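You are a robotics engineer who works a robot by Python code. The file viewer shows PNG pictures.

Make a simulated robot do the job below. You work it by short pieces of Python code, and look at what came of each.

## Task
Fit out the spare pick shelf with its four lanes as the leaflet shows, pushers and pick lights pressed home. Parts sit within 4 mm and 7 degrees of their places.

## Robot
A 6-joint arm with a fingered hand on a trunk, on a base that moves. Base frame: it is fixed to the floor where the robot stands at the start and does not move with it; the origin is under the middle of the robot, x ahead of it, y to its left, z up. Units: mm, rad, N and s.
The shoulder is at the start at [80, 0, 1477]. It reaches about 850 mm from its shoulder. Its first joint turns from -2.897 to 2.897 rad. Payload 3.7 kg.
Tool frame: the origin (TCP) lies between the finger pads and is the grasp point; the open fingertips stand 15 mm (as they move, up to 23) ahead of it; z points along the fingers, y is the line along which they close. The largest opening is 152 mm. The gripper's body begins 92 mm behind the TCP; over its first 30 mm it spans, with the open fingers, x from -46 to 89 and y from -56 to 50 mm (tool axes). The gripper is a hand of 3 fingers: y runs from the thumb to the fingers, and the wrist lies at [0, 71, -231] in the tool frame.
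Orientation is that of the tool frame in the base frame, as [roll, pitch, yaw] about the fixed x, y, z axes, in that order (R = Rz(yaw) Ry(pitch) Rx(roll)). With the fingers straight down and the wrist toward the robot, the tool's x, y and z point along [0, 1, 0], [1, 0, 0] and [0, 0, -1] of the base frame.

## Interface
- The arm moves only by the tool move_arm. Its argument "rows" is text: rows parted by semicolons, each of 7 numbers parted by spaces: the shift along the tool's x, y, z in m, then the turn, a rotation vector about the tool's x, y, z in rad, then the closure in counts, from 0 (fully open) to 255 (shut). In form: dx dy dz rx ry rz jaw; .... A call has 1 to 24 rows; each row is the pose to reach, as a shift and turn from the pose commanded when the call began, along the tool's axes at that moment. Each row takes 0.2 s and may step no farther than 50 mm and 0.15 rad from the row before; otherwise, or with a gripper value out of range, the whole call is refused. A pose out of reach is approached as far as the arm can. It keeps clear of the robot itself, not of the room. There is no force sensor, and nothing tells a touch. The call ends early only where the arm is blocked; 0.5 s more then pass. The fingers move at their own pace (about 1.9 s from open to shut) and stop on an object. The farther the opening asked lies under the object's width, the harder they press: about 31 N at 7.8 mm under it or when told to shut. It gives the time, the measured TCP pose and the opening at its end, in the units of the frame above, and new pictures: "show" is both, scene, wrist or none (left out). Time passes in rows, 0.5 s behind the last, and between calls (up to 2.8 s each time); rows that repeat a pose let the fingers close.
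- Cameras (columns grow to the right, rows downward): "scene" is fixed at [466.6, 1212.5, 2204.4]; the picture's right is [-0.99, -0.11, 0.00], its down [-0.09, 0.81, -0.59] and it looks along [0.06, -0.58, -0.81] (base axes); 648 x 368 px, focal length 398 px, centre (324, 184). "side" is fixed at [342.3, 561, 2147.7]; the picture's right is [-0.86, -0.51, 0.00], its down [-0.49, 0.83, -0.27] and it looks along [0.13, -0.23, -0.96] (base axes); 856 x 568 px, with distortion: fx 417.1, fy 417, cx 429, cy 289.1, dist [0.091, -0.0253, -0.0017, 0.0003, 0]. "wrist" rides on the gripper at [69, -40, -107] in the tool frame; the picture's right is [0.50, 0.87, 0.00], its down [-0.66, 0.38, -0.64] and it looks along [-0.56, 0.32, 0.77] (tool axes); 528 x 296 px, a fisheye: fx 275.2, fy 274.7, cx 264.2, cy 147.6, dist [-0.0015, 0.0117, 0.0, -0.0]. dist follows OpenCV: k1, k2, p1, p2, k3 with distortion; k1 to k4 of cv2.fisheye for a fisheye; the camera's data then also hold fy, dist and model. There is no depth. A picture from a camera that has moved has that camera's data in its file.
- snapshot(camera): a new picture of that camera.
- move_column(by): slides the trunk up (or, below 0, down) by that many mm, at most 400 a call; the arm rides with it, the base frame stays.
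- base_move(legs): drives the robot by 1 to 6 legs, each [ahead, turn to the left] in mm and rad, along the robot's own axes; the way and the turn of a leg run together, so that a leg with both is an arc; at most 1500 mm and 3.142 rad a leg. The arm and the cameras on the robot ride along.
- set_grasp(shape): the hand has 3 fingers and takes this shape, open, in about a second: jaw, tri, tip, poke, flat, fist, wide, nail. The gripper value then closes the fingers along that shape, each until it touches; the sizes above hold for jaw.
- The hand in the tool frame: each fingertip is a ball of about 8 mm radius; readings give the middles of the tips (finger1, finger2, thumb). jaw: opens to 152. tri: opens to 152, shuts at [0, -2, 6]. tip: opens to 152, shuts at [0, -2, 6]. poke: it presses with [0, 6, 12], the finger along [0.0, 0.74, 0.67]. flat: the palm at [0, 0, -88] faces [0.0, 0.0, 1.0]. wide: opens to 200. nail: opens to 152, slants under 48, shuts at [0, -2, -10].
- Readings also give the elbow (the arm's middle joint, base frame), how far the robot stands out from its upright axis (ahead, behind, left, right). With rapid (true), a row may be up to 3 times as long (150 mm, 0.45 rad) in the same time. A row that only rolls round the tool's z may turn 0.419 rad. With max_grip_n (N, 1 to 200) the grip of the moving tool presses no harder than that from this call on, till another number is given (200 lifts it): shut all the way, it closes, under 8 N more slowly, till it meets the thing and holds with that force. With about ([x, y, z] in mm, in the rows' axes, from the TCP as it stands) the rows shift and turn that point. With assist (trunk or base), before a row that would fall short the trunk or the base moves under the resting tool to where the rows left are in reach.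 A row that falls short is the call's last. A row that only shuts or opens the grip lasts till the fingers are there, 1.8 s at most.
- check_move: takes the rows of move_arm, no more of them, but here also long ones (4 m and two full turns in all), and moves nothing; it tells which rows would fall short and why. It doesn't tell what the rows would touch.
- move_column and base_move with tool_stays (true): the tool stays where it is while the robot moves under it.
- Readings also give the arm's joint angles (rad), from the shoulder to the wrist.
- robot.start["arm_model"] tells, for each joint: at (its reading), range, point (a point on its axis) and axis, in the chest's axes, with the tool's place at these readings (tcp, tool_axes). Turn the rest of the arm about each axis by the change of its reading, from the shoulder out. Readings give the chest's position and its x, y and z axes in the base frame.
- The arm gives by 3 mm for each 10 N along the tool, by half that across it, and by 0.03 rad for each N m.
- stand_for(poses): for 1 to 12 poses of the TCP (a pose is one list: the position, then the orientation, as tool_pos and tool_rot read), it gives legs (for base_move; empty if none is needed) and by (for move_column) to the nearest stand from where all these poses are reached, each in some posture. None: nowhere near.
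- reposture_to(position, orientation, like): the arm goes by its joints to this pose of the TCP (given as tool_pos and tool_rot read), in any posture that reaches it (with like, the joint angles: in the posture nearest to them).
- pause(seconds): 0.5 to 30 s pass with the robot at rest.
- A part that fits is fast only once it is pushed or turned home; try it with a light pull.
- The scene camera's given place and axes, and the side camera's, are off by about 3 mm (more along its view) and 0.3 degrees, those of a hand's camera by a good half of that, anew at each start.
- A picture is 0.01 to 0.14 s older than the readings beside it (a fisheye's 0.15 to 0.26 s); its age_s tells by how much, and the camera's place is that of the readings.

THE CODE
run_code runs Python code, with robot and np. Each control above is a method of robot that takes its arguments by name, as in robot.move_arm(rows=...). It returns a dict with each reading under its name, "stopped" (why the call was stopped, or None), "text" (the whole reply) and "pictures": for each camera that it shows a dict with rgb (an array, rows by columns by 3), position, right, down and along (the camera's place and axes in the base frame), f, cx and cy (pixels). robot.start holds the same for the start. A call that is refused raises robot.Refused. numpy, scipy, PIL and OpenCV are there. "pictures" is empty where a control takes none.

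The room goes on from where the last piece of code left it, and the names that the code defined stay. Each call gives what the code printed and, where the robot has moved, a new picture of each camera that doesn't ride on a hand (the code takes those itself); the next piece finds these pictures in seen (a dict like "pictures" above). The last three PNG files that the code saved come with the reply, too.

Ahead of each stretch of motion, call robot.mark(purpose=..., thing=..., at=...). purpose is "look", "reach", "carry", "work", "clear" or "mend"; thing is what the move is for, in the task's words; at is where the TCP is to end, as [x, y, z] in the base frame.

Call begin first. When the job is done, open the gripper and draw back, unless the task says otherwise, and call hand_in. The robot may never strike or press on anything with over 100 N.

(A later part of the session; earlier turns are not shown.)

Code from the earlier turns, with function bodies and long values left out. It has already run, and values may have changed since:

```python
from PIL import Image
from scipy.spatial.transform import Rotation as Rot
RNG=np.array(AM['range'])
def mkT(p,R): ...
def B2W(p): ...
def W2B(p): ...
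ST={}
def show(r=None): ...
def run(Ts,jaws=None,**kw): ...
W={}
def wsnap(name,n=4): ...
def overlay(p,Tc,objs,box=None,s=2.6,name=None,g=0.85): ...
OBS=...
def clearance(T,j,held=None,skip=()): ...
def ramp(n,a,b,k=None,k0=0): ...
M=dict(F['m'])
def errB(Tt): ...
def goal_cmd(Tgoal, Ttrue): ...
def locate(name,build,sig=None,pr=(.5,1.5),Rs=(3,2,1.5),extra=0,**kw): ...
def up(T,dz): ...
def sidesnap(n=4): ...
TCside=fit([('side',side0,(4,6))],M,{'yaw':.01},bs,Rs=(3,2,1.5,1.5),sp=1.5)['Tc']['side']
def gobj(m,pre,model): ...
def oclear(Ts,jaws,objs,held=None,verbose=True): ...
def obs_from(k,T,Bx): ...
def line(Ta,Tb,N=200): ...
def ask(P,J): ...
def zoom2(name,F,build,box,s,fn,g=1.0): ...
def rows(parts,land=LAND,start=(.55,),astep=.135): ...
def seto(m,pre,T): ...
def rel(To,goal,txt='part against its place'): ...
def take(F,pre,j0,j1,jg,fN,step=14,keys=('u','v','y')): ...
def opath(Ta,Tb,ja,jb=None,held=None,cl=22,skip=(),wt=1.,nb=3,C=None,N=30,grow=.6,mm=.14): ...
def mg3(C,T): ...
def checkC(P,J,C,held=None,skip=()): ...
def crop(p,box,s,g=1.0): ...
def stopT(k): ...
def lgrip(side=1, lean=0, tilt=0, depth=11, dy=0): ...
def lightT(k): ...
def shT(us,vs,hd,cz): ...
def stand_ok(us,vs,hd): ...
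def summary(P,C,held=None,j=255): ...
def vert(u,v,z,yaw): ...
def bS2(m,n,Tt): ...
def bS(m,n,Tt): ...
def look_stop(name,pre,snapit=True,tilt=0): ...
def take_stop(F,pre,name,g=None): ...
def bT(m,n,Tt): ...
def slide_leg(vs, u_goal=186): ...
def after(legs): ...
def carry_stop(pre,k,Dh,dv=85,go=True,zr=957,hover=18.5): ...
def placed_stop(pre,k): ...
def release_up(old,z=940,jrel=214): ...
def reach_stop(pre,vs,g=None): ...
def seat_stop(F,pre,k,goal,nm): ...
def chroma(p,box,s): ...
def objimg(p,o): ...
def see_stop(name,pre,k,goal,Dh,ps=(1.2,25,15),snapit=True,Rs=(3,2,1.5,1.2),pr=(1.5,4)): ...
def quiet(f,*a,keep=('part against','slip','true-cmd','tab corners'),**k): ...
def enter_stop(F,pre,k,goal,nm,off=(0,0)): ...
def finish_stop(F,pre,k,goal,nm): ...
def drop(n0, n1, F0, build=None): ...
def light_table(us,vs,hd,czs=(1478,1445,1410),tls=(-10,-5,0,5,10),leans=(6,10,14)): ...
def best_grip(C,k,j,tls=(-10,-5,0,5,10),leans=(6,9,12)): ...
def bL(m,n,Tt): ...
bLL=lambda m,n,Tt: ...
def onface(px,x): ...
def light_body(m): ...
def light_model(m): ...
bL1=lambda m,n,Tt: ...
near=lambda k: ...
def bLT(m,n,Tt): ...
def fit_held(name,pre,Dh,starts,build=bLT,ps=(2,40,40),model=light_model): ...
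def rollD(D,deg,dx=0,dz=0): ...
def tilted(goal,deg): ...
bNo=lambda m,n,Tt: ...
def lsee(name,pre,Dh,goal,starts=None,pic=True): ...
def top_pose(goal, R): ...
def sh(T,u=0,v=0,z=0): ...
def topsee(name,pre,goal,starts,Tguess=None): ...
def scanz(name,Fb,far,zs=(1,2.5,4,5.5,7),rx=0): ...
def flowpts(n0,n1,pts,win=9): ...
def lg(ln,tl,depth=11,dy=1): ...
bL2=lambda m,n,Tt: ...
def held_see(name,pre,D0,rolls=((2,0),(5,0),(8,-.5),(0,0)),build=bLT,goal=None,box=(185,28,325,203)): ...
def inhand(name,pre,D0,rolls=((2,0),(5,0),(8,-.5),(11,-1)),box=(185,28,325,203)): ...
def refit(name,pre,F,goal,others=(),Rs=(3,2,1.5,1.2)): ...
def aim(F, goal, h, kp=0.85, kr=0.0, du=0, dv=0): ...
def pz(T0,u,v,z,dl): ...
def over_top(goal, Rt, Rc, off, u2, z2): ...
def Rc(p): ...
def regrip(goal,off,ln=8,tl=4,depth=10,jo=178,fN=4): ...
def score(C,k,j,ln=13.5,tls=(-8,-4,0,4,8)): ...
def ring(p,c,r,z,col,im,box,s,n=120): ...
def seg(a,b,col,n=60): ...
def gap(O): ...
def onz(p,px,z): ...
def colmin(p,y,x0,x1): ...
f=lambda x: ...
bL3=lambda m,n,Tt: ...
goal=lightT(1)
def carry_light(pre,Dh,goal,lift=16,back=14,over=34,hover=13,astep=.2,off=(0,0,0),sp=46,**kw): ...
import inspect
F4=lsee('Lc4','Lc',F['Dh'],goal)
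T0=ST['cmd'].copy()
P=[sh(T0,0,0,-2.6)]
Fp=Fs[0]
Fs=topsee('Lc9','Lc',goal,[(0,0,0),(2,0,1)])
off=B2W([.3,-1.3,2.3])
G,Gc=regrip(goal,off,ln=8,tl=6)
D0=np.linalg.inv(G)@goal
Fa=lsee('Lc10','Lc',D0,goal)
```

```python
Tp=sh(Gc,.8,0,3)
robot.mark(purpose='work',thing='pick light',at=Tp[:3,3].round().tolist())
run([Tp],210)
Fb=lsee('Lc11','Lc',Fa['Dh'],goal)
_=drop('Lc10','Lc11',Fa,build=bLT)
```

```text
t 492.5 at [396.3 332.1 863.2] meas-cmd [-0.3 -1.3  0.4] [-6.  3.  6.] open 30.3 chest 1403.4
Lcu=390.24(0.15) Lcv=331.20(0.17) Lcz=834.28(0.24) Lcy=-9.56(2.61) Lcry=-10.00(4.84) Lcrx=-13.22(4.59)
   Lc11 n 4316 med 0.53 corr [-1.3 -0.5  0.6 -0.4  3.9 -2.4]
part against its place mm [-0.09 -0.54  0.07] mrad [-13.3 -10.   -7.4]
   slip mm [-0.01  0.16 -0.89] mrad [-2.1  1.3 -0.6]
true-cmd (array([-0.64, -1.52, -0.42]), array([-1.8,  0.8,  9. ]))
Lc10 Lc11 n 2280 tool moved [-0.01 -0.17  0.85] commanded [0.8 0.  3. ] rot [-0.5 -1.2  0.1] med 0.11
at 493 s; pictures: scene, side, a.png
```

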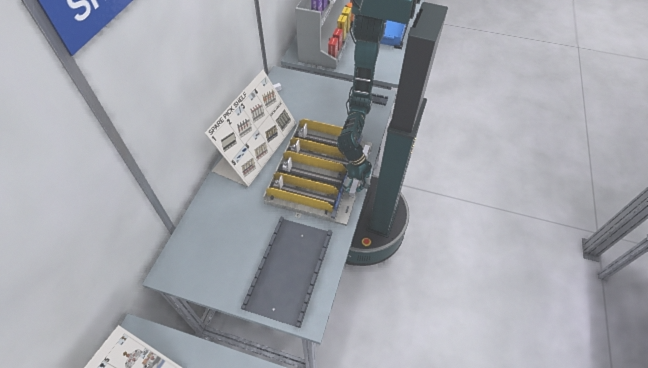

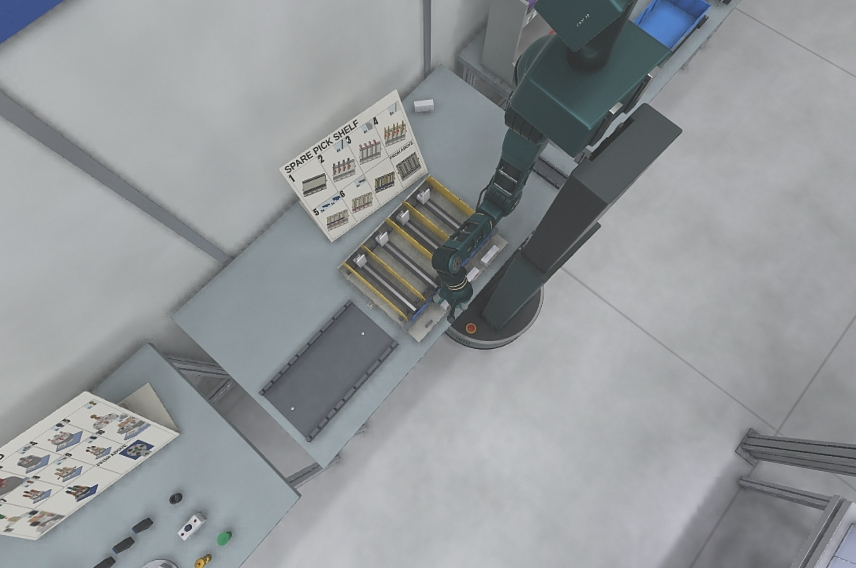

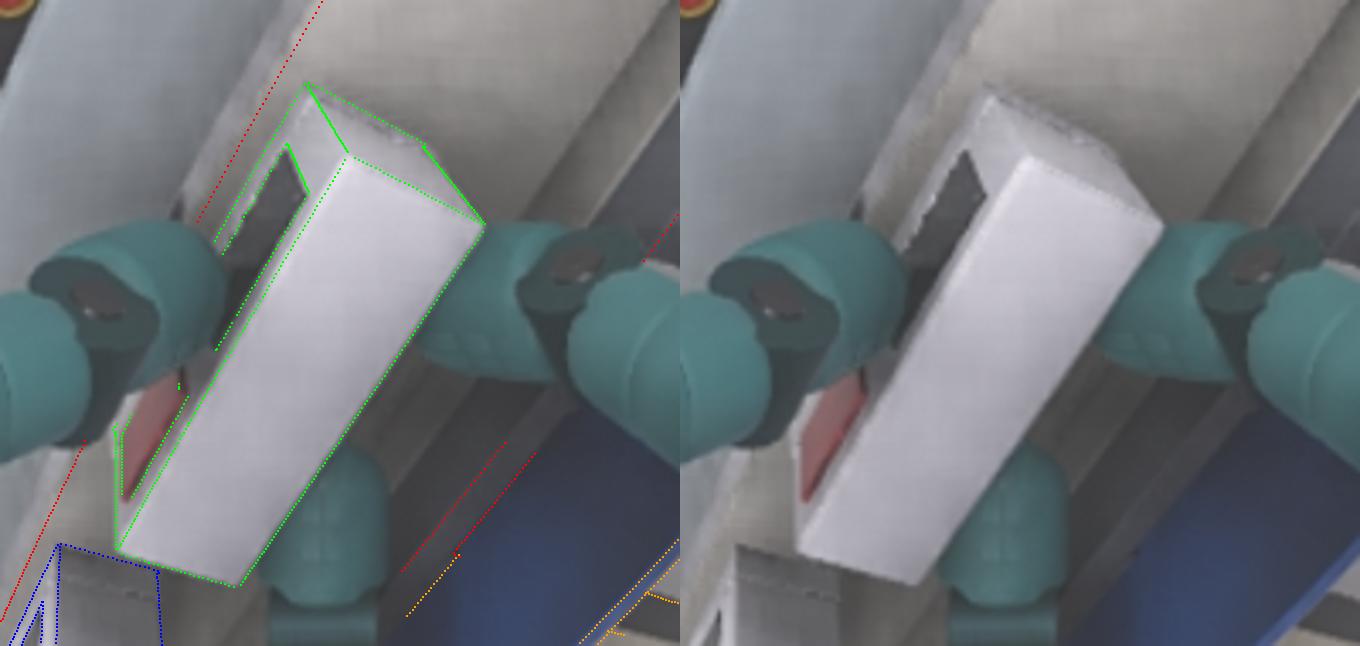

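```python
seto(M,'Lc',goal); obs_from('Lc',goal,light_body(M)[1])
C=ST['C']; TL=gobj(M,'Ld',light_model)[0]; print(W2B(TL[:3,3]).round(1),M['Ldy'],M.get('Ldry'),M.get('Ldrx'))
for tl in(-8,-4,0,2,4,8):
    print(score(C,'Ld',0,tls=(tl,)), clearance(TL@lg(13.5,tl,11.3),164,skip=('Ld',)), clearance(up(TL@lg(13.5,tl,11.3),36),164,skip=('Ld',)))
ps=sidesnap(6)
Image.fromarray(overlay(ps,TCside,[gobj(M,'Ld',light_model)],box=(394,80,454,130),s=12)).save('a.png')
print(OBS['wall'],OBS['rack'])
```

```text
[ 936.4 -159.1  820.8] 2453.586124900703 None None
(0.12, -8, 0.15, 0.15) (np.float64(3.684309950646366), 'bench') (np.float64(29.23998406441467), 'wall')
(0.16, -4, 0.19, 0.17) (np.float64(3.684309950646366), 'bench') (np.float64(23.941106681392853), 'wall')
(0.2, 0, 0.22, 0.2) (np.float64(3.684309950646252), 'bench') (np.float64(18.508918765569433), 'wall')
(0.22, 2, 0.24, 0.22) (np.float64(3.684309950646366), 'bench') (np.float64(15.750420524086167), 'wall')
(0.21, 4, 0.23, 0.24) (np.float64(3.684309950646366), 'bench') (np.float64(12.968174532543799), 'wall')
(-1, 8, -1, -1) (np.float64(3.684309950646366), 'bench') (np.float64(7.347357587427723), 'wall')
[[1028, -1500, 0], [1200, 2000, 2500]] [[680, -1000, 780], [930, -430, 1350]]
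at 493 s; pictures: a.png
```

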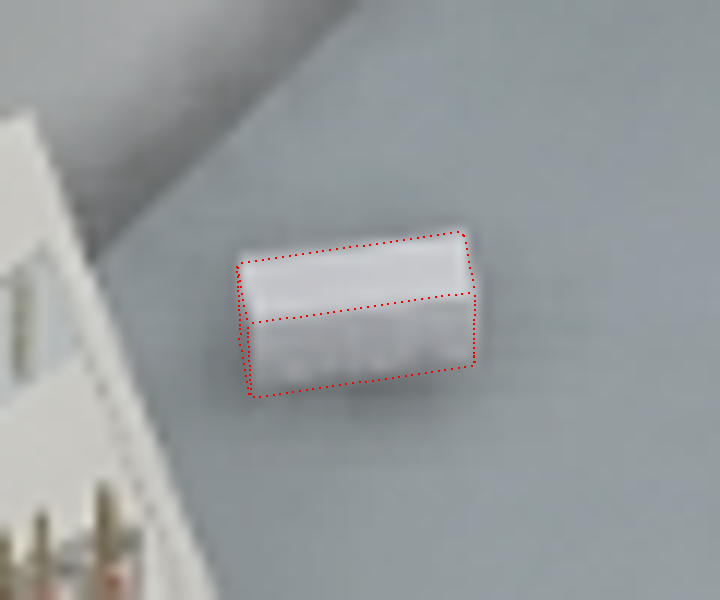

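```python
G0=lg(13.5,0,11.3); Gd=TL@G0; Ts=up(Gd,37)
Tn=sh(ST['cmd'],-.5,0,-2); Tr=up(Tn,38)
D=opath(Tr,Ts,180,162,cl=30,mm=.12)
P1=rows([(line(Tn,Tr),24),(D,55)],astep=.27)
summary(P1,C,j=170)
checkC(P1,ramp(len(P1),180,162),C)
```

```text
rows 26 len 1085 turn 3.5 max tilt 65 max u 932 min m 0.11 joint travel [2.4 1.1 2.7 1.8 1.2 4.6] clear 22 leaflet
0 [396. 333. 874.] tilt 10 m 0.28 [-1.69 -0.05  1.94  0.56 -1.73  1.73] 2 front
1 [396. 333. 897.] tilt 10 m 0.20 [-1.69 -0.03  2.02  0.57 -1.8   1.78] 8 s3
2 [435. 348. 924.] tilt 19 m 0.17 [-1.61 -0.06  2.14  0.52 -1.84  1.63] 12 d3
3 [477. 357. 954.] tilt 28 m 0.14 [-1.51 -0.09  2.26  0.46 -1.87  1.47] 31 d3
4 [519. 360. 985.] tilt 38 m 0.12 [-1.42 -0.12  2.37  0.4  -1.89  1.28] 52 d3
5 [ 563.  360. 1016.] tilt 48 m 0.11 [-1.34 -0.13  2.44  0.3  -1.89  1.07] 76 d3
6 [ 610.  363. 1039.] tilt 57 m 0.11 [-1.26 -0.12  2.46  0.18 -1.88  0.81] 93 d3
7 [ 661.  373. 1043.] tilt 64 m 0.18 [-1.19 -0.08  2.37  0.01 -1.83  0.47] 73 pB
8 [ 709.  380. 1024.] tilt 65 m 0.24 [-1.09 -0.03  2.22 -0.13 -1.77  0.11] 41 pB
9 [ 751.  360. 1001.] tilt 61 m 0.26 [-0.94  0.01  2.13 -0.18 -1.74 -0.22] 33 pB
10 [780. 317. 992.] tilt 58 m 0.25 [-0.75  0.    2.12 -0.14 -1.75 -0.49] 43 pD_
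11 [796. 266. 996.] tilt 57 m 0.22 [-0.55 -0.01  2.18 -0.06 -1.79 -0.72] 52 pD_
12 [ 800.  217. 1011.] tilt 57 m 0.18 [-0.34 -0.04  2.26  0.04 -1.82 -0.92] 48 leaflet
13 [ 794.  168. 1030.] tilt 59 m 0.14 [-0.12 -0.06  2.34  0.15 -1.86 -1.13] 53 leaflet
14 [ 784.  120. 1049.] tilt 60 m 0.12 [ 0.1  -0.07  2.42  0.26 -1.89 -1.36] 61 leaflet
15 [ 780.   68. 1057.] tilt 59 m 0.13 [ 0.32 -0.05  2.42  0.35 -1.88 -1.62] 57 leaflet
16 [ 793.   19. 1044.] tilt 56 m 0.18 [ 0.44  0.01  2.32  0.36 -1.82 -1.85] 34 leaflet
17 [ 816.  -24. 1020.] tilt 50 m 0.27 [ 0.49  0.1   2.15  0.33 -1.74 -2.04] 21 leaflet
18 [842. -60. 992.] tilt 45 m 0.36 [ 0.49  0.19  1.96  0.27 -1.65 -2.19] 37 leaflet
19 [869. -93. 961.] tilt 37 m 0.47 [ 0.47  0.3   1.73  0.19 -1.53 -2.34] 61 leaflet
20 [ 895. -122.  927.] tilt 28 m 0.51 [ 0.42  0.43  1.46  0.08 -1.4  -2.49] 51 Ld
21 [ 921. -147.  895.] tilt 17 m 0.33 [ 0.34  0.59  1.09 -0.07 -1.23 -2.67] 21 Ld
22 [ 930. -155.  886.] tilt 14 m 0.25 [ 0.3   0.66  0.93 -0.14 -1.15 -2.75] 12 Ld
23 [ 932. -157.  884.] tilt 14 m 0.22 [ 0.29  0.69  0.87 -0.16 -1.13 -2.78] 10 Ld
24 [ 932. -157.  884.] tilt 14 m 0.22 [ 0.29  0.69  0.87 -0.16 -1.13 -2.78] 10 Ld
25 [ 932. -157.  884.] tilt 14 m 0.22 [ 0.29  0.69  0.87 -0.16 -1.13 -2.78] 10 Ld
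at 493 s; pictures: none, as the robot has not moved
```

```python
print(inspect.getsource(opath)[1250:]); print(RNG)
import time
for kw in[dict(wt=0.,nb=3),dict(wt=.5,nb=4),dict(wt=2,nb=4),dict(wt=4,nb=4)]:
    t0=time.time(); D_=opath(Tr,Ts,180,162,cl=30,mm=.11,**kw); P_=rows([(line(Tn,Tr),24),(D_,55)],astep=.27); print(kw,round(time.time()-t0)); summary(P_,C,j=170)
    print(np.array([W2B(T[:3,3]) for T in P_])[::2].round(0).T)
```

```text
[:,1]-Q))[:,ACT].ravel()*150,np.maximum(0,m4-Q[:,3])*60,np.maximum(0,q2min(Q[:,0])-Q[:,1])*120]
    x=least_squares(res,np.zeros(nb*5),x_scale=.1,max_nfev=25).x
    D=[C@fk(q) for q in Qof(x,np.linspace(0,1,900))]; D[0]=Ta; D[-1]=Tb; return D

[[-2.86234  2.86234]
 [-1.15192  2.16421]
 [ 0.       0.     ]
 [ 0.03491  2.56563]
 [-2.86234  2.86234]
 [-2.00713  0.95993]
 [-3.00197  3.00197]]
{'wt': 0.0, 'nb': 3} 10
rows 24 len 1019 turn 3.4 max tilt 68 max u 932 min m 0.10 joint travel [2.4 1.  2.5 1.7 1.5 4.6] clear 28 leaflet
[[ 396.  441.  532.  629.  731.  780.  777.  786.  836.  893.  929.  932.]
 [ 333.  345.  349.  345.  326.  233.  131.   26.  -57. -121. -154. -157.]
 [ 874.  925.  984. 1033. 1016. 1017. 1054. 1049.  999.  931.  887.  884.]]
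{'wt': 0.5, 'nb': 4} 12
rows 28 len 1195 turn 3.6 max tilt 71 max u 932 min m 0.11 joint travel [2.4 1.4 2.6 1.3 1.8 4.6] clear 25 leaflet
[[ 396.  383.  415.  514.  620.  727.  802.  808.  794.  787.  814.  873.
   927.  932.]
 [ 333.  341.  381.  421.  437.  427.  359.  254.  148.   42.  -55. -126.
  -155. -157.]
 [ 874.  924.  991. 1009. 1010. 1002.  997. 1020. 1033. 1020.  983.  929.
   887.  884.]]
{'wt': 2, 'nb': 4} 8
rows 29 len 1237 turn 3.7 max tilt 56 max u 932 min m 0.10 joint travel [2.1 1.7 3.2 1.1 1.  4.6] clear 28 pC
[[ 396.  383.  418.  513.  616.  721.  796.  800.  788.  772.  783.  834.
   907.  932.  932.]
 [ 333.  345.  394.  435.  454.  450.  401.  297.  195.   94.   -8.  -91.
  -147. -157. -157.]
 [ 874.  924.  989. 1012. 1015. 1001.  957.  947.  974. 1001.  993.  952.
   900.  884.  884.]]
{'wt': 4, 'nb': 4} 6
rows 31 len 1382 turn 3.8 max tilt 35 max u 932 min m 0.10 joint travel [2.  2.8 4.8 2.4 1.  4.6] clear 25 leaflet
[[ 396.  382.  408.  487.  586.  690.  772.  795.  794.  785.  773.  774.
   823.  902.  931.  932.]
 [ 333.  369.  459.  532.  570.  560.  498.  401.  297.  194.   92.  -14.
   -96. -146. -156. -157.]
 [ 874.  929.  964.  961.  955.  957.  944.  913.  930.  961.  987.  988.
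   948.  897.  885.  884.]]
at 493 s; pictures: none, as the robot has not moved
```

```python
D=opath(Tr,Ts,180,162,cl=32,mm=.11,wt=0.,nb=3)
P1=rows([(line(Tn,Tr),24),(D,55)],astep=.27); P1=P1[:-3]+[P1[-1]]
summary(P1,C,j=170); J1=[180,180,180]+ramp(len(P1)-3,180,162)
checkC(P1,J1,C)
print([oclear([mkT(T_[:3,3]+off,T_[:3,:3])],j,near(3)+[gobj(M,'Lc',light_model)],verbose=False).min().round(1) for T_,j in zip(P1[:5],J1)])
t=ask(P1,J1)
```

```text
rows 24 len 1093 turn 4.0 max tilt 69 max u 932 min m 0.10 joint travel [2.3 1.2 3.  1.5 1.2 4.6] clear 33 leaflet
0 [396. 333. 874.] tilt 10 m 0.28 [-1.69 -0.05  1.94  0.56 -1.73  1.73] 2 front
1 [396. 333. 897.] tilt 10 m 0.20 [-1.69 -0.03  2.02  0.57 -1.8   1.78] 8 s3
2 [434. 348. 927.] tilt 15 m 0.17 [-1.52 -0.06  2.14  0.64 -1.84  1.65] 13 d3
3 [475. 356. 959.] tilt 23 m 0.14 [-1.34 -0.09  2.25  0.72 -1.86  1.51] 39 d3
4 [515. 357. 992.] tilt 32 m 0.12 [-1.17 -0.11  2.35  0.79 -1.88  1.36] 67 d3
5 [ 556.  353. 1025.] tilt 42 m 0.11 [-0.99 -0.13  2.43  0.85 -1.9   1.2 ] 97 d3
6 [ 599.  346. 1054.] tilt 51 m 0.10 [-0.81 -0.14  2.47  0.91 -1.9   1.  ] 101 pB
7 [ 648.  340. 1071.] tilt 60 m 0.12 [-0.65 -0.12  2.44  0.93 -1.89  0.75] 107 pB
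8 [ 700.  337. 1064.] tilt 66 m 0.16 [-0.53 -0.08  2.31  0.91 -1.85  0.47] 100 pB
9 [ 745.  333. 1037.] tilt 69 m 0.21 [-0.47 -0.03  2.14  0.83 -1.8   0.19] 68 pB
10 [779. 318. 999.] tilt 69 m 0.24 [-0.41  0.01  1.98  0.7  -1.77 -0.15] 41 pD_
11 [796. 275. 979.] tilt 67 m 0.23 [-0.29  0.01  1.95  0.54 -1.78 -0.52] 33 leaflet
12 [797. 222. 986.] tilt 66 m 0.19 [-0.16 -0.03  2.06  0.43 -1.82 -0.8 ] 34 leaflet
13 [ 792.  173. 1002.] tilt 64 m 0.15 [-0.03 -0.06  2.19  0.36 -1.86 -1.02] 43 leaflet
14 [ 781.  124. 1020.] tilt 61 m 0.12 [ 0.11 -0.1   2.32  0.3  -1.89 -1.25] 54 leaflet
15 [ 772.   74. 1032.] tilt 56 m 0.11 [ 0.25 -0.1   2.41  0.24 -1.9  -1.48] 58 leaflet
16 [ 774.   22. 1028.] tilt 50 m 0.14 [ 0.36 -0.06  2.41  0.17 -1.86 -1.74] 49 leaflet
17 [ 792.  -25. 1010.] tilt 43 m 0.22 [ 0.42  0.02  2.29  0.12 -1.79 -1.95] 33 leaflet
18 [818. -65. 985.] tilt 37 m 0.32 [ 0.43  0.12  2.1   0.07 -1.69 -2.13] 44 leaflet
19 [847. -98. 958.] tilt 30 m 0.43 [ 0.42  0.23  1.86  0.02 -1.57 -2.29] 68 leaflet
20 [ 881. -127.  928.] tilt 22 m 0.55 [ 0.39  0.37  1.56 -0.04 -1.44 -2.45] 53 Ld
21 [ 915. -149.  898.] tilt 15 m 0.35 [ 0.33  0.56  1.16 -0.11 -1.26 -2.65] 24 Ld
22 [ 929. -155.  887.] tilt 13 m 0.25 [ 0.3   0.66  0.94 -0.15 -1.16 -2.75] 13 Ld
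23 [ 932. -157.  884.] tilt 14 m 0.22 [ 0.29  0.69  0.87 -0.16 -1.13 -2.78] 10 Ld
[np.float64(3.9), np.float64(9.7), np.float64(17.8), np.float64(44.9), np.float64(69.1)]
every row is in reach
fingertips at the last pose, as now bent (base frame): [[864.0, -334.0, 884.0], [892.0, -310.0, 885.0], [900.0, -348.0, 875.0]]
at 493 s; pictures: scene, side
```

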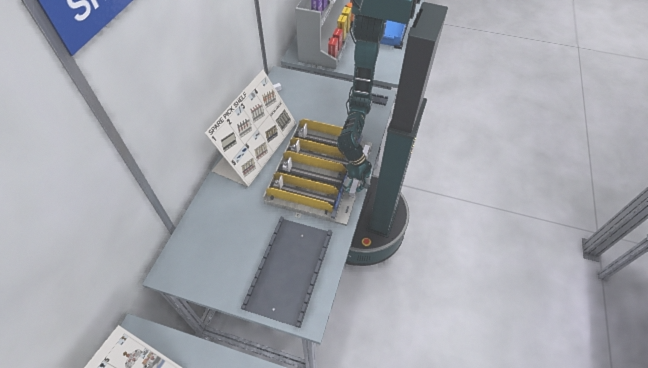

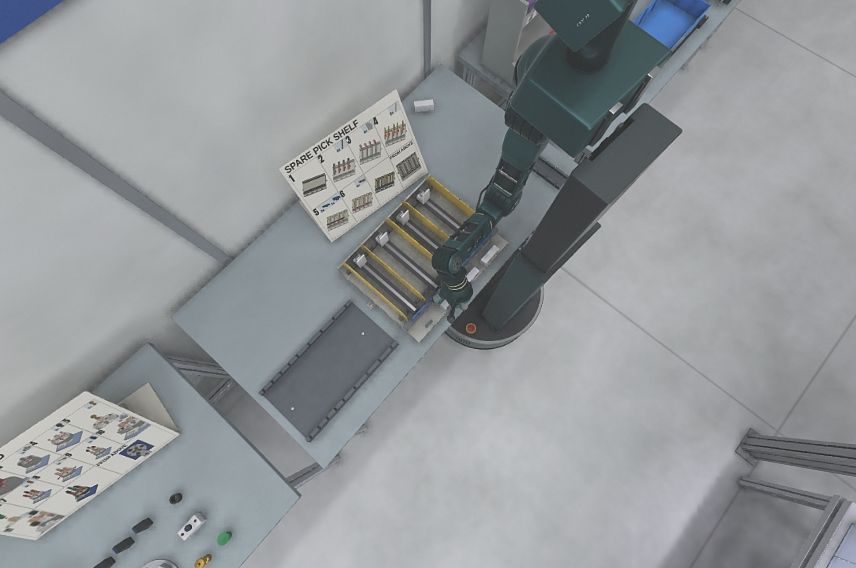

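```python
src=inspect.getsource(opath).replace('def opath(','def opath2(').replace('max_nfev=25','max_nfev=90')
exec(src,globals())
t0=time.time(); D=opath2(Tr,Ts,180,162,cl=33,mm=.11,wt=0.3,nb=3); print(time.time()-t0)
P2=rows([(line(Tn,Tr),24),(D,55)],astep=.27); P2=P2[:-3]+[P2[-1]]
summary(P2,C,j=170); J2=[180,180,180]+ramp(len(P2)-3,180,162)
checkC(P2,J2,C)
```

```text
14.995793581008911
rows 24 len 1017 turn 3.8 max tilt 66 max u 932 min m 0.09 joint travel [2.6 1.3 2.2 1.1 1.  4.6] clear 28 leaflet
0 [396. 333. 874.] tilt 10 m 0.28 [-1.69 -0.05  1.94  0.56 -1.73  1.73] 2 front
1 [396. 333. 897.] tilt 10 m 0.20 [-1.69 -0.03  2.02  0.57 -1.81  1.78] 8 s3
2 [381. 339. 925.] tilt 18 m 0.16 [-1.72 -0.08  2.15  0.6  -1.85  1.55] 24 s3
3 [366. 342. 956.] tilt 29 m 0.13 [-1.73 -0.14  2.28  0.62 -1.88  1.29] 51 s3
4 [362. 345. 984.] tilt 41 m 0.11 [-1.71 -0.2   2.39  0.6  -1.9   0.97] 76 s3
5 [ 395.  356. 1000.] tilt 52 m 0.12 [-1.58 -0.25  2.43  0.51 -1.89  0.56] 77 d3
6 [448. 361. 997.] tilt 56 m 0.13 [-1.41 -0.28  2.42  0.43 -1.87  0.27] 61 d2
7 [501. 355. 993.] tilt 57 m 0.14 [-1.23 -0.29  2.41  0.36 -1.86  0.04] 48 d2
8 [553. 340. 991.] tilt 59 m 0.15 [-1.04 -0.3   2.4   0.32 -1.86 -0.15] 41 d2
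9 [601. 316. 992.] tilt 59 m 0.15 [-0.83 -0.3   2.4   0.3  -1.86 -0.34] 42 d2
10 [644. 284. 999.] tilt 61 m 0.11 [-0.62 -0.29  2.41  0.3  -1.87 -0.52] 41 pD_
11 [ 681.  246. 1009.] tilt 62 m 0.09 [-0.39 -0.28  2.43  0.31 -1.88 -0.71] 32 pD_
12 [ 710.  204. 1023.] tilt 64 m 0.11 [-0.17 -0.26  2.45  0.34 -1.89 -0.91] 41 pA
13 [ 734.  158. 1037.] tilt 65 m 0.11 [ 0.05 -0.23  2.46  0.38 -1.9  -1.11] 59 pA
14 [ 754.  108. 1046.] tilt 66 m 0.11 [ 0.26 -0.17  2.44  0.42 -1.9  -1.33] 86 leaflet
15 [ 773.   58. 1046.] tilt 64 m 0.14 [ 0.41 -0.1   2.38  0.43 -1.87 -1.55] 59 leaflet
16 [ 794.   10. 1035.] tilt 60 m 0.20 [ 0.51 -0.01  2.26  0.42 -1.81 -1.75] 35 leaflet
17 [ 817.  -35. 1015.] tilt 55 m 0.27 [ 0.55  0.09  2.1   0.38 -1.73 -1.94] 28 leaflet
18 [843. -73. 988.] tilt 49 m 0.37 [ 0.54  0.2   1.91  0.31 -1.64 -2.11] 52 leaflet
19 [ 871. -106.  956.] tilt 40 m 0.49 [ 0.51  0.32  1.67  0.21 -1.52 -2.29] 75 leaflet
20 [ 899. -133.  920.] tilt 28 m 0.52 [ 0.44  0.46  1.37  0.08 -1.37 -2.48] 43 Ld
21 [ 922. -150.  893.] tilt 17 m 0.33 [ 0.35  0.6   1.06 -0.07 -1.22 -2.67] 18 Ld
22 [ 930. -155.  886.] tilt 14 m 0.25 [ 0.3   0.67  0.92 -0.14 -1.15 -2.75] 12 Ld
23 [ 932. -157.  884.] tilt 14 m 0.22 [ 0.29  0.69  0.87 -0.16 -1.13 -2.78] 10 Ld
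at 493 s; pictures: none, as the robot has not moved
```

```python
t=ask(P2,J2); assert 'every row is in reach' in t
robot.mark(purpose='clear',thing='pick light',at=Tr[:3,3].round().tolist())
run([Tn,Tn],[210,180])
robot.mark(purpose='reach',thing='pick light',at=Gd[:3,3].round().tolist())
run(P2,J2,rapid=True); show()
wsnap('Ld0',6); Image.fromarray(crop(W['Ld0'],(0,0,528,296),2.4)).save('a.png')
```

```text
every row is in reach
fingertips at the last pose, as now bent (base frame): [[864.0, -334.0, 884.0], [892.0, -310.0, 885.0], [900.0, -348.0, 875.0]]
t 494.1 at [395.2 332.4 862.8] meas-cmd [-1. -1.  2.] [-4.  1.  5.] open 45.3 chest 1403.3
t 499.5 at [ 931.8 -156.2  886.9] meas-cmd [-0.2  0.5  2.6] [-2.  3.  1.] open 55.3 chest 1403.3
t 499.5 stopped None tcpB [ 931.8 -156.2  886.9] rot [2.905, -0.004, -2.448] open 55.3 q [0.291, 0.682, 0.0, 0.899, -0.159, -1.145, -2.786]
  tips [[30.4, 17.9, 5.9], [-30.9, 18.9, 6.0], [0.0, -35.7, 6.4]] base [368.2  37.7] -3.9 chest z 1403.3
at 499 s; pictures: scene, side, a.png
```

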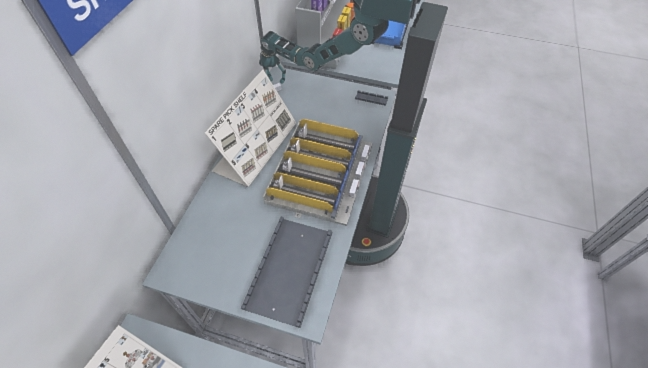

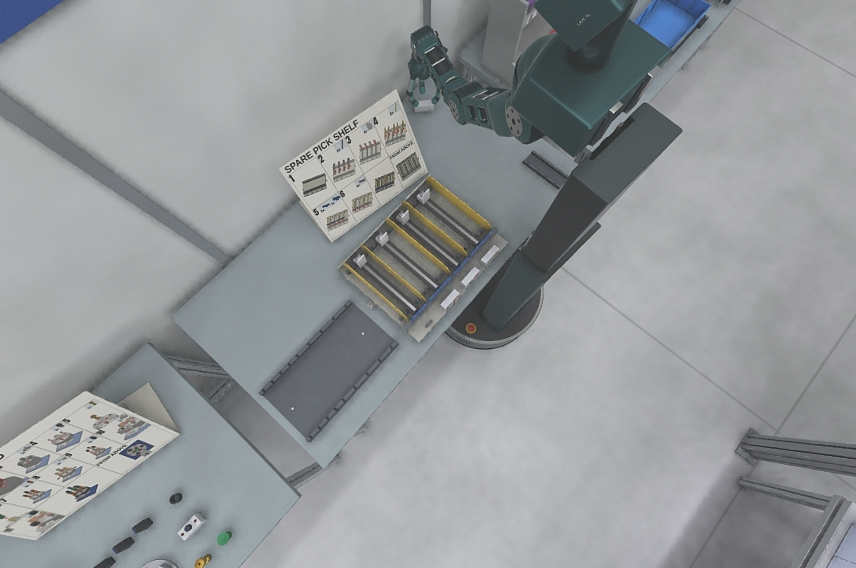

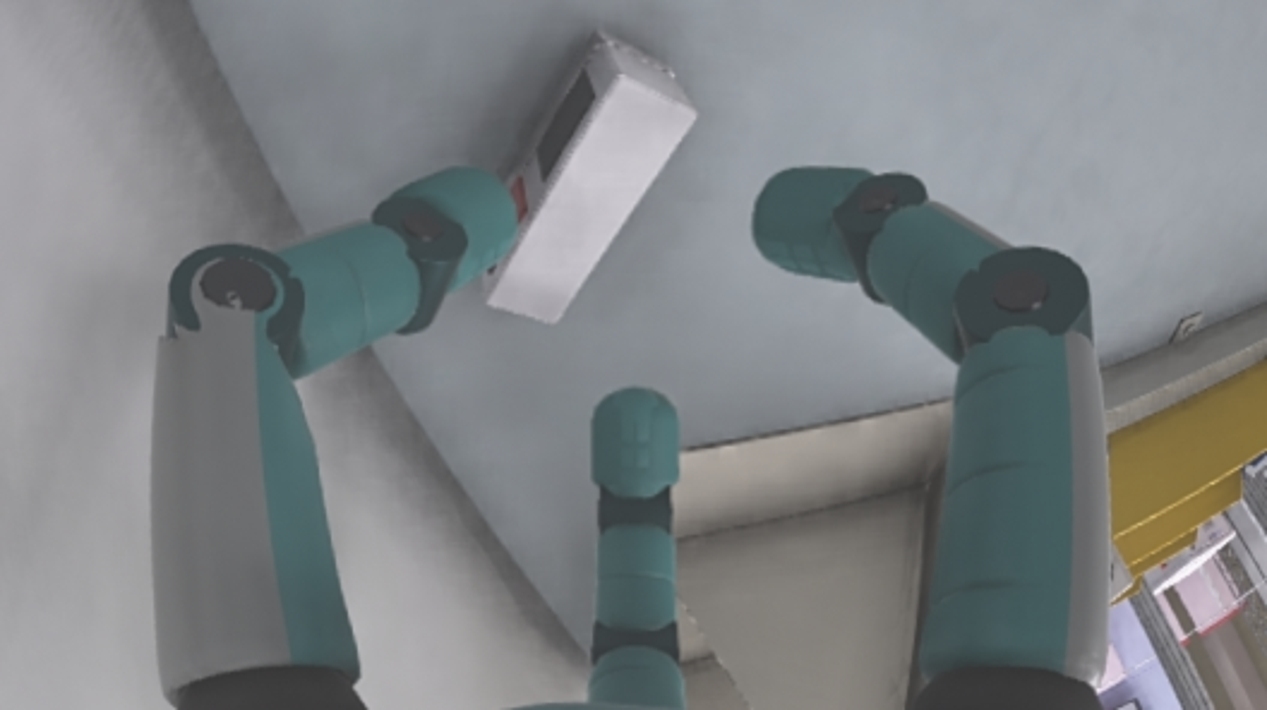

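```python
bLd=lambda m,n,Tt:[gobj(m,'Ld',light_model)]
F=locate('Ld0',bLd,{'Ldu':4,'Ldv':4,'Ldy':60},pr=(.7,2),sp=1.2,Rs=(6,4,3,2,1.5)); F['Tn']=F['Tt']['Ld0']
zoom2('Ld0',F,bLd,(180,5,320,150),4.5,'a.png'); print('true-cmd',errB(F['Tn']))
F['G']=gobj(F['m'],'Ld',light_model)[0]@G0; rel(F['Tn'],F['G'],'hand against the grip')
Tg=goal_cmd(F['G'],F['Tn']); print(W2B(Tg[:3,3]-ST['cmd'][:3,3]).round(1), mg3(ST['C'],Tg), clearance(F['G'],166,skip=('Ld','bench')))
```

```text
Ldu=935.91(0.70) Ldv=-158.48(0.72) Ldy=2434.83(4.20)
   Ld0 n 535 med 0.22 corr [ 0.   0.  -0.2  0.   0.3  0.1]
true-cmd (array([-0.54,  1.02,  3.52]), array([-1.8,  2.1,  1.1]))
hand against the grip mm [ -0.18   9.77 -39.33] mrad [ -0.4   7.2 -18.6]
[  0.1  -0.3 -40.5] 0.28468088375333434 (np.float64(19.278588990990443), 'wall')
at 499 s; pictures: a.png
```

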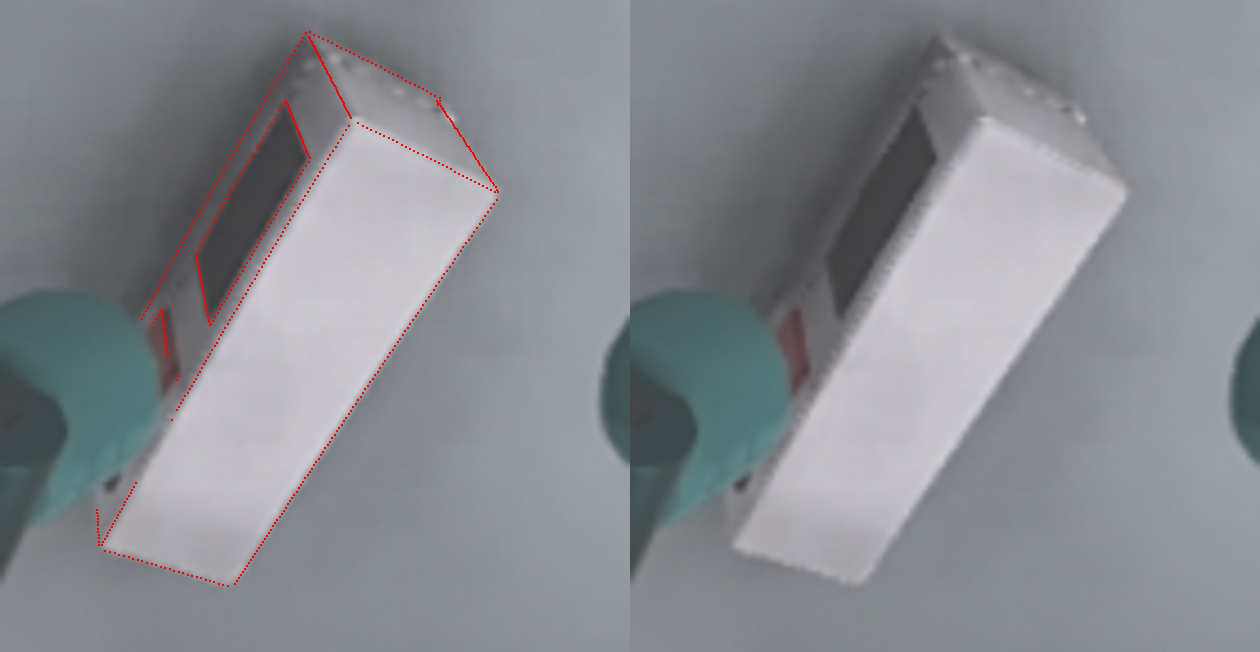

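```python
robot.mark(purpose='reach',thing='pick light',at=Tg[:3,3].round().tolist())
Tg=take(F,'Ld',162,170,210,4)
D0=np.linalg.inv(G0)
wsnap('Ld1',6)
Fs=inhand('Ld1','Ld',D0,rolls=((2,0),(5,0),(8,-.5),(0,0)))
```

```text
m0.28 q4 0.61 q6 -0.92 q7 -2.72
t 501.7 at [ 933.4 -157.9  846.6] meas-cmd [ 1.3 -0.9  2.8] [ 2. -3.  5.] open 34.4 chest 1403.3
t 501.7 stopped None tcpB [ 933.4 -157.9  846.6] rot [2.908, 0.006, -2.464] open 34.4 q [0.295, 0.74, 0.0, 0.625, -0.18, -0.93, -2.728]
  tips [[20.4, 11.7, 6.9], [-20.3, 12.4, 5.4], [-0.3, -25.3, 6.0]] base [368.2  37.7] -3.9 chest z 1403.3
Ldu=937.30(0.14) Ldv=-159.36(0.25) Ldz=820.93(0.24) Ldy=2443.82(2.83) Ldry=-18.69(5.78) Ldrx=-18.78(4.25)
   Ld1 n 609 med 0.35 corr [-0.  0.  0. -0.  0.  0.]
   slip mm [0.23 0.42 1.05] mrad [-12.3 -20.1   5.2]
Ldu=937.25(0.13) Ldv=-159.32(0.25) Ldz=820.96(0.24) Ldy=2443.90(2.82) Ldry=-21.47(5.77) Ldrx=-18.69(4.23)
   Ld1 n 607 med 0.36 corr [-0.  0.  0. -0.  0.  0.]
   slip mm [0.29 0.42 1.07] mrad [-12.2 -22.9   5.3]
Ldu=937.19(0.13) Ldv=-159.30(0.25) Ldz=820.99(0.24) Ldy=2444.10(2.82) Ldry=-24.17(5.80) Ldrx=-18.27(4.26)
   Ld1 n 606 med 0.36 corr [-0.  0.  0. -0.  0.  0.]
   slip mm [0.35 0.44 1.11] mrad [-11.8 -25.6   5.4]
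Ldu=937.34(0.14) Ldv=-159.38(0.25) Ldz=820.90(0.24) Ldy=2443.71(2.84) Ldry=-16.54(5.84) Ldrx=-19.03(4.25)
   Ld1 n 611 med 0.35 corr [-0. -0.  0.  0.  0.  0.]
   slip mm [0.19 0.41 1.02] mrad [-12.5 -18.    5.1]
at 502 s; pictures: scene, side, a.png
```

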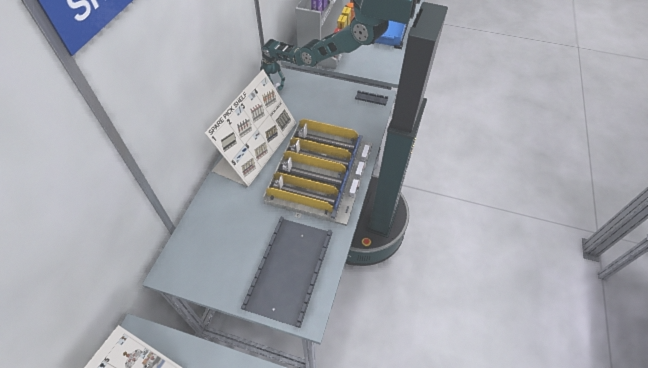

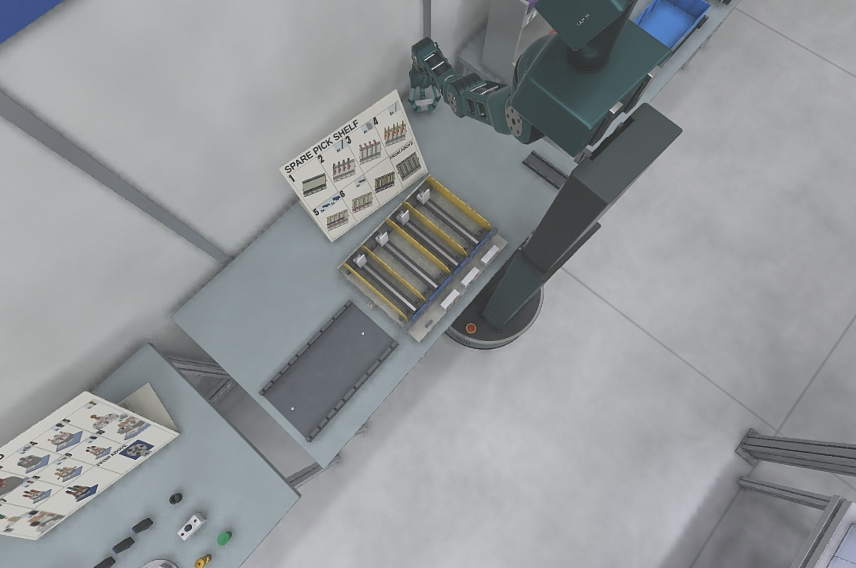

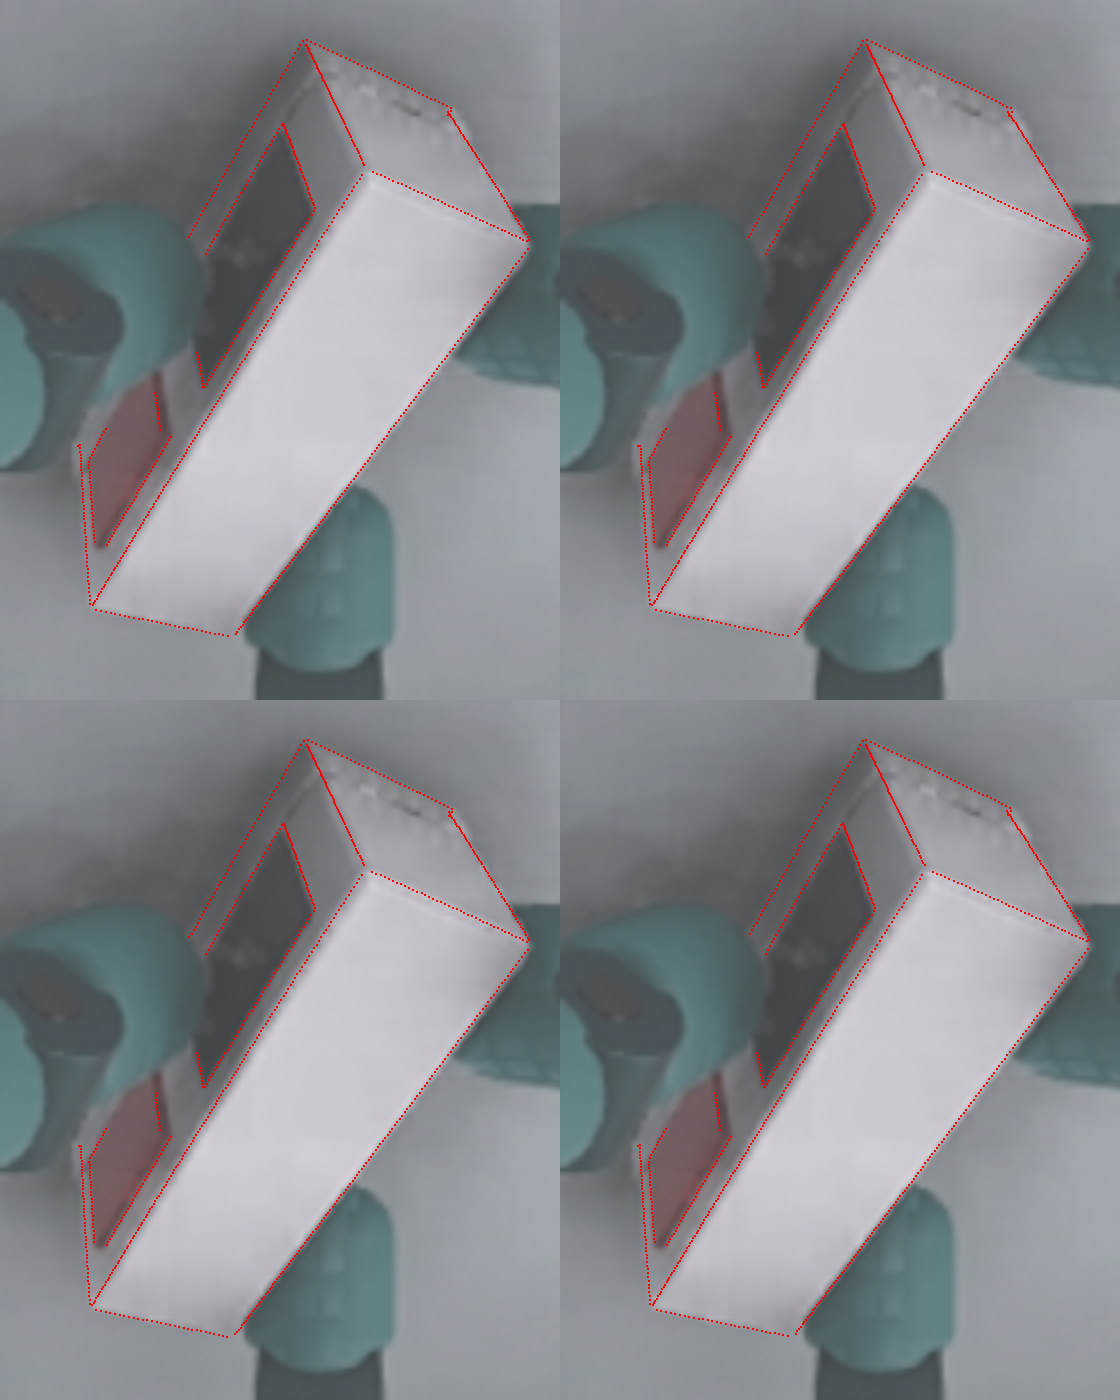

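```python
Dh=Fs[1]['Dh']; goal=lightT(0); C=ST['C']
for tl in(4,6,8): rel(F4['Dh'],np.linalg.inv(lg(13.5,tl,11.3)),'Lc in hand, tl %d'%tl)
Dp=rollD(Dh,5)
exec(inspect.getsource(carry_light).replace('def carry_light(','def carry_light2(').replace('D=opath(','D=opath2('),globals())
res=[]
for kw in[dict(wt=.3,nb=3),dict(wt=1.,nb=3)]:
    t0=time.time(); P,HP,Tpl=carry_light2('Ld',Dp,goal,cl=30,off=(-.4,1.2,-2.3),hover=13,astep=.25,mm=.11,sp=50,**kw); res.append(P); print(kw,round(time.time()-t0)); summary(P,C,HP,j=197)
    checkC(P,197,C,HP)
```

```text
Lc in hand, tl 4 mm [1.48 0.06 0.01] mrad [ -59.2 -130.   -17.7]
Lc in hand, tl 6 mm [ 1.49  0.76 -0.01] mrad [ -25.3 -130.4  -19.9]
Lc in hand, tl 8 mm [ 1.51  1.46 -0.01] mrad [   8.6 -131.   -22.1]
{'wt': 0.3, 'nb': 3} 24
rows 27 len 997 turn 3.7 max tilt 59 max u 932 min m 0.09 joint travel [2.4 1.6 2.8 1.2 1.1 4.5] clear 27 s2
0 [ 932. -157.  853.] tilt 13 m 0.27 [ 0.29  0.72  0.68 -0.18 -0.97 -2.73] 4 bench
1 [ 917. -149.  867.] tilt 12 m 0.41 [ 0.29  0.58  1.   -0.22 -1.15 -2.59] 17 bench
2 [ 881. -131.  887.] tilt 12 m 0.65 [ 0.29  0.38  1.42 -0.28 -1.35 -2.36] 35 bench
3 [ 844. -107.  911.] tilt 17 m 0.49 [ 0.29  0.22  1.75 -0.3  -1.52 -2.14] 56 bench
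4 [811. -80. 935.] tilt 24 m 0.36 [ 0.28  0.08  2.01 -0.3  -1.65 -1.93] 63 leaflet
5 [784. -45. 959.] tilt 32 m 0.25 [ 0.26 -0.05  2.22 -0.25 -1.76 -1.71] 45 leaflet
6 [766.  -3. 979.] tilt 41 m 0.17 [ 0.22 -0.15  2.37 -0.16 -1.84 -1.47] 27 leaflet
7 [756.  44. 992.] tilt 48 m 0.12 [ 0.15 -0.21  2.44 -0.05 -1.88 -1.23] 35 leaflet
8 [750.  92. 999.] tilt 53 m 0.11 [ 0.04 -0.25  2.46  0.06 -1.9  -1.02] 42 pA
9 [ 739.  142. 1002.] tilt 57 m 0.10 [-0.1  -0.27  2.45  0.15 -1.9  -0.82] 38 pA
10 [ 723.  189. 1002.] tilt 59 m 0.09 [-0.25 -0.28  2.44  0.21 -1.9  -0.65] 29 pA
11 [ 700.  233. 1002.] tilt 59 m 0.09 [-0.43 -0.28  2.43  0.25 -1.89 -0.48] 32 pD_
12 [ 670.  274. 1000.] tilt 59 m 0.12 [-0.61 -0.27  2.42  0.27 -1.89 -0.32] 34 pD_
13 [635. 308. 999.] tilt 58 m 0.12 [-0.8  -0.26  2.41  0.28 -1.89 -0.16] 31 pB
14 [594. 337. 998.] tilt 57 m 0.12 [-1.01 -0.25  2.41  0.27 -1.89 -0.  ] 51 d2
15 [550. 359. 997.] tilt 56 m 0.11 [-1.21 -0.23  2.4   0.25 -1.89  0.16] 57 d2
16 [502. 376. 996.] tilt 54 m 0.11 [-1.42 -0.21  2.39  0.23 -1.9   0.35] 48 d3
17 [455. 388. 992.] tilt 52 m 0.11 [-1.63 -0.17  2.36  0.2  -1.9   0.56] 41 d3
18 [408. 398. 979.] tilt 47 m 0.11 [-1.81 -0.09  2.27  0.21 -1.89  0.84] 30 d3
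19 [379. 410. 950.] tilt 38 m 0.14 [-1.89  0.02  2.1   0.27 -1.87  1.16] 32 s2
20 [373. 421. 923.] tilt 28 m 0.17 [-1.85  0.12  1.91  0.37 -1.83  1.39] 32 s2
21 [376. 428. 904.] tilt 18 m 0.21 [-1.79  0.21  1.74  0.47 -1.8   1.59] 27 s2
22 [381. 433. 892.] tilt 8 m 0.24 [-1.72  0.3   1.56  0.57 -1.76  1.76] 22 ledge
23 [389. 433. 879.] tilt 7 m 0.27 [-1.69  0.3   1.51  0.58 -1.73  1.74] 10 ledge
24 [393. 433. 872.] tilt 7 m 0.29 [-1.68  0.3   1.49  0.58 -1.72  1.72] 3 ledge
25 [394. 433. 870.] tilt 7 m 0.29 [-1.68  0.3   1.48  0.58 -1.71  1.71] 1 ledge
26 [394. 433. 870.] tilt 7 m 0.29 [-1.68  0.3   1.48  0.58 -1.71  1.71] 1 ledge
{'wt': 1.0, 'nb': 3} 27
rows 27 len 995 turn 3.8 max tilt 59 max u 932 min m 0.09 joint travel [2.3 1.6 2.8 1.3 1.1 4.5] clear 26 leaflet
0 [ 932. -157.  853.] tilt 13 m 0.27 [ 0.29  0.72  0.68 -0.18 -0.97 -2.73] 4 bench
1 [ 914. -144.  867.] tilt 11 m 0.42 [ 0.27  0.57  1.03 -0.26 -1.16 -2.58] 18 bench
2 [ 876. -122.  887.] tilt 8 m 0.64 [ 0.23  0.36  1.45 -0.37 -1.37 -2.34] 38 bench
3 [838. -99. 909.] tilt 11 m 0.47 [ 0.2   0.2   1.77 -0.43 -1.53 -2.12] 57 bench
4 [804. -72. 933.] tilt 18 m 0.34 [ 0.17  0.06  2.03 -0.45 -1.67 -1.91] 48 leaflet
5 [776. -38. 955.] tilt 27 m 0.23 [ 0.14 -0.07  2.24 -0.41 -1.78 -1.68] 39 leaflet
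6 [759.   4. 973.] tilt 36 m 0.15 [ 0.09 -0.16  2.38 -0.32 -1.85 -1.43] 26 leaflet
7 [751.  52. 985.] tilt 43 m 0.12 [ 0.01 -0.22  2.45 -0.19 -1.89 -1.2 ] 34 d0
8 [745. 100. 991.] tilt 49 m 0.10 [-0.09 -0.26  2.46 -0.07 -1.9  -1.  ] 33 pA
9 [735. 149. 995.] tilt 53 m 0.10 [-0.2  -0.27  2.46  0.04 -1.9  -0.82] 33 pA
10 [719. 196. 998.] tilt 57 m 0.09 [-0.34 -0.28  2.45  0.13 -1.9  -0.65] 28 pA
11 [ 696.  240. 1000.] tilt 58 m 0.10 [-0.49 -0.27  2.43  0.2  -1.89 -0.49] 30 pD_
12 [ 666.  279. 1001.] tilt 59 m 0.12 [-0.65 -0.27  2.42  0.25 -1.89 -0.33] 37 pD_
13 [ 632.  313. 1001.] tilt 59 m 0.12 [-0.82 -0.26  2.41  0.28 -1.89 -0.18] 31 pB
14 [ 591.  341. 1000.] tilt 58 m 0.12 [-1.   -0.25  2.4   0.29 -1.89 -0.02] 53 d2
15 [547. 363. 998.] tilt 57 m 0.12 [-1.19 -0.23  2.4   0.3  -1.89  0.14] 56 d3
16 [500. 379. 996.] tilt 55 m 0.11 [-1.38 -0.2   2.38  0.29 -1.89  0.32] 46 d3
17 [452. 390. 990.] tilt 51 m 0.11 [-1.58 -0.16  2.35  0.28 -1.9   0.54] 37 d3
18 [406. 398. 976.] tilt 46 m 0.11 [-1.77 -0.09  2.26  0.28 -1.9   0.82] 28 d3
19 [377. 410. 947.] tilt 36 m 0.14 [-1.85  0.02  2.09  0.33 -1.87  1.14] 31 s2
20 [372. 420. 922.] tilt 27 m 0.17 [-1.84  0.12  1.91  0.4  -1.84  1.38] 32 s2
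21 [376. 427. 903.] tilt 17 m 0.21 [-1.78  0.21  1.73  0.49 -1.8   1.58] 27 s2
22 [381. 433. 892.] tilt 8 m 0.24 [-1.71  0.3   1.56  0.57 -1.76  1.76] 22 ledge
23 [389. 433. 879.] tilt 7 m 0.27 [-1.69  0.3   1.51  0.58 -1.73  1.74] 10 ledge
24 [393. 433. 872.] tilt 7 m 0.29 [-1.68  0.3   1.49  0.58 -1.72  1.72] 3 ledge
25 [394. 433. 870.] tilt 7 m 0.29 [-1.68  0.3   1.48  0.58 -1.71  1.71] 1 ledge
26 [394. 433. 870.] tilt 7 m 0.29 [-1.68  0.3   1.48  0.58 -1.71  1.71] 1 ledge
at 502 s; pictures: none, as the robot has not moved
```

```python
Dp=rollD(Dh,5.6)
P,HP,Tpl=carry_light2('Ld',Dp,goal,cl=31,off=(-.4,1.2,-2.3),hover=13,astep=.27,mm=.11,sp=57,wt=.3,nb=3)
if len(P)>24: P=P[:23]+[P[-1]] if len(P)<=26 else P
summary(P,C,HP,j=197); cs=[clearance(T,197,HP) for T in P]; print([(round(c[0]),c[1]) for c in cs]); print(np.array([W2B(T[:3,3]) for T in P[-5:]]).round(0))
assert min(c[0] for c in cs[2:-5])>24
t=ask(P,210); assert 'every row is in reach' in t
robot.mark(purpose='carry',thing='pick light',at=Tpl[:3,3].round().tolist())
run(P,210,rapid=True); show()
Fs=held_see('Ld2','Ld',Dh,rolls=((5.6,0),(3,0),(8,-.5),(0,0)),goal=goal)
```

```text
rows 32 len 1437 turn 3.6 max tilt 65 max u 932 min m 0.09 joint travel [2.6 1.9 2.7 1.1 1.8 4.6] clear -1 s2
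[(3, 'bench'), (14, 'bench'), (34, 'bench'), (63, 'bench'), (78, 'leaflet'), (45, 'leaflet'), (27, 'leaflet'), (42, 'leaflet'), (52, 'leaflet'), (51, 'leaflet'), (47, 'leaflet'), (44, 'leaflet'), (31, 'pD_'), (34, 'pB'), (46, 'pB'), (64, 'leaflet'), (68, 'leaflet'), (63, 'leaflet'), (94, 'leaflet'), (115, 'pC'), (76, 'pC'), (60, 'pC'), (48, 'd4'), (28, 'd4'), (7, 'd4'), (0, 'd4'), (-1, 's2'), (22, 's2'), (10, 'ledge'), (3, 'ledge'), (1, 'ledge'), (1, 'ledge')]
[[385. 435. 892.]
 [389. 433. 879.]
 [393. 433. 872.]
 [394. 433. 870.]
 [395. 433. 870.]]
Traceback (most recent call last):
  File "code357", line 6, in <module>
    assert min(c[0] for c in cs[2:-5])>24
           ^^^^^^^^^^^^^^^^^^^^^^^^^^^^^^
AssertionError
at 502 s; pictures: none, as the robot has not moved
```

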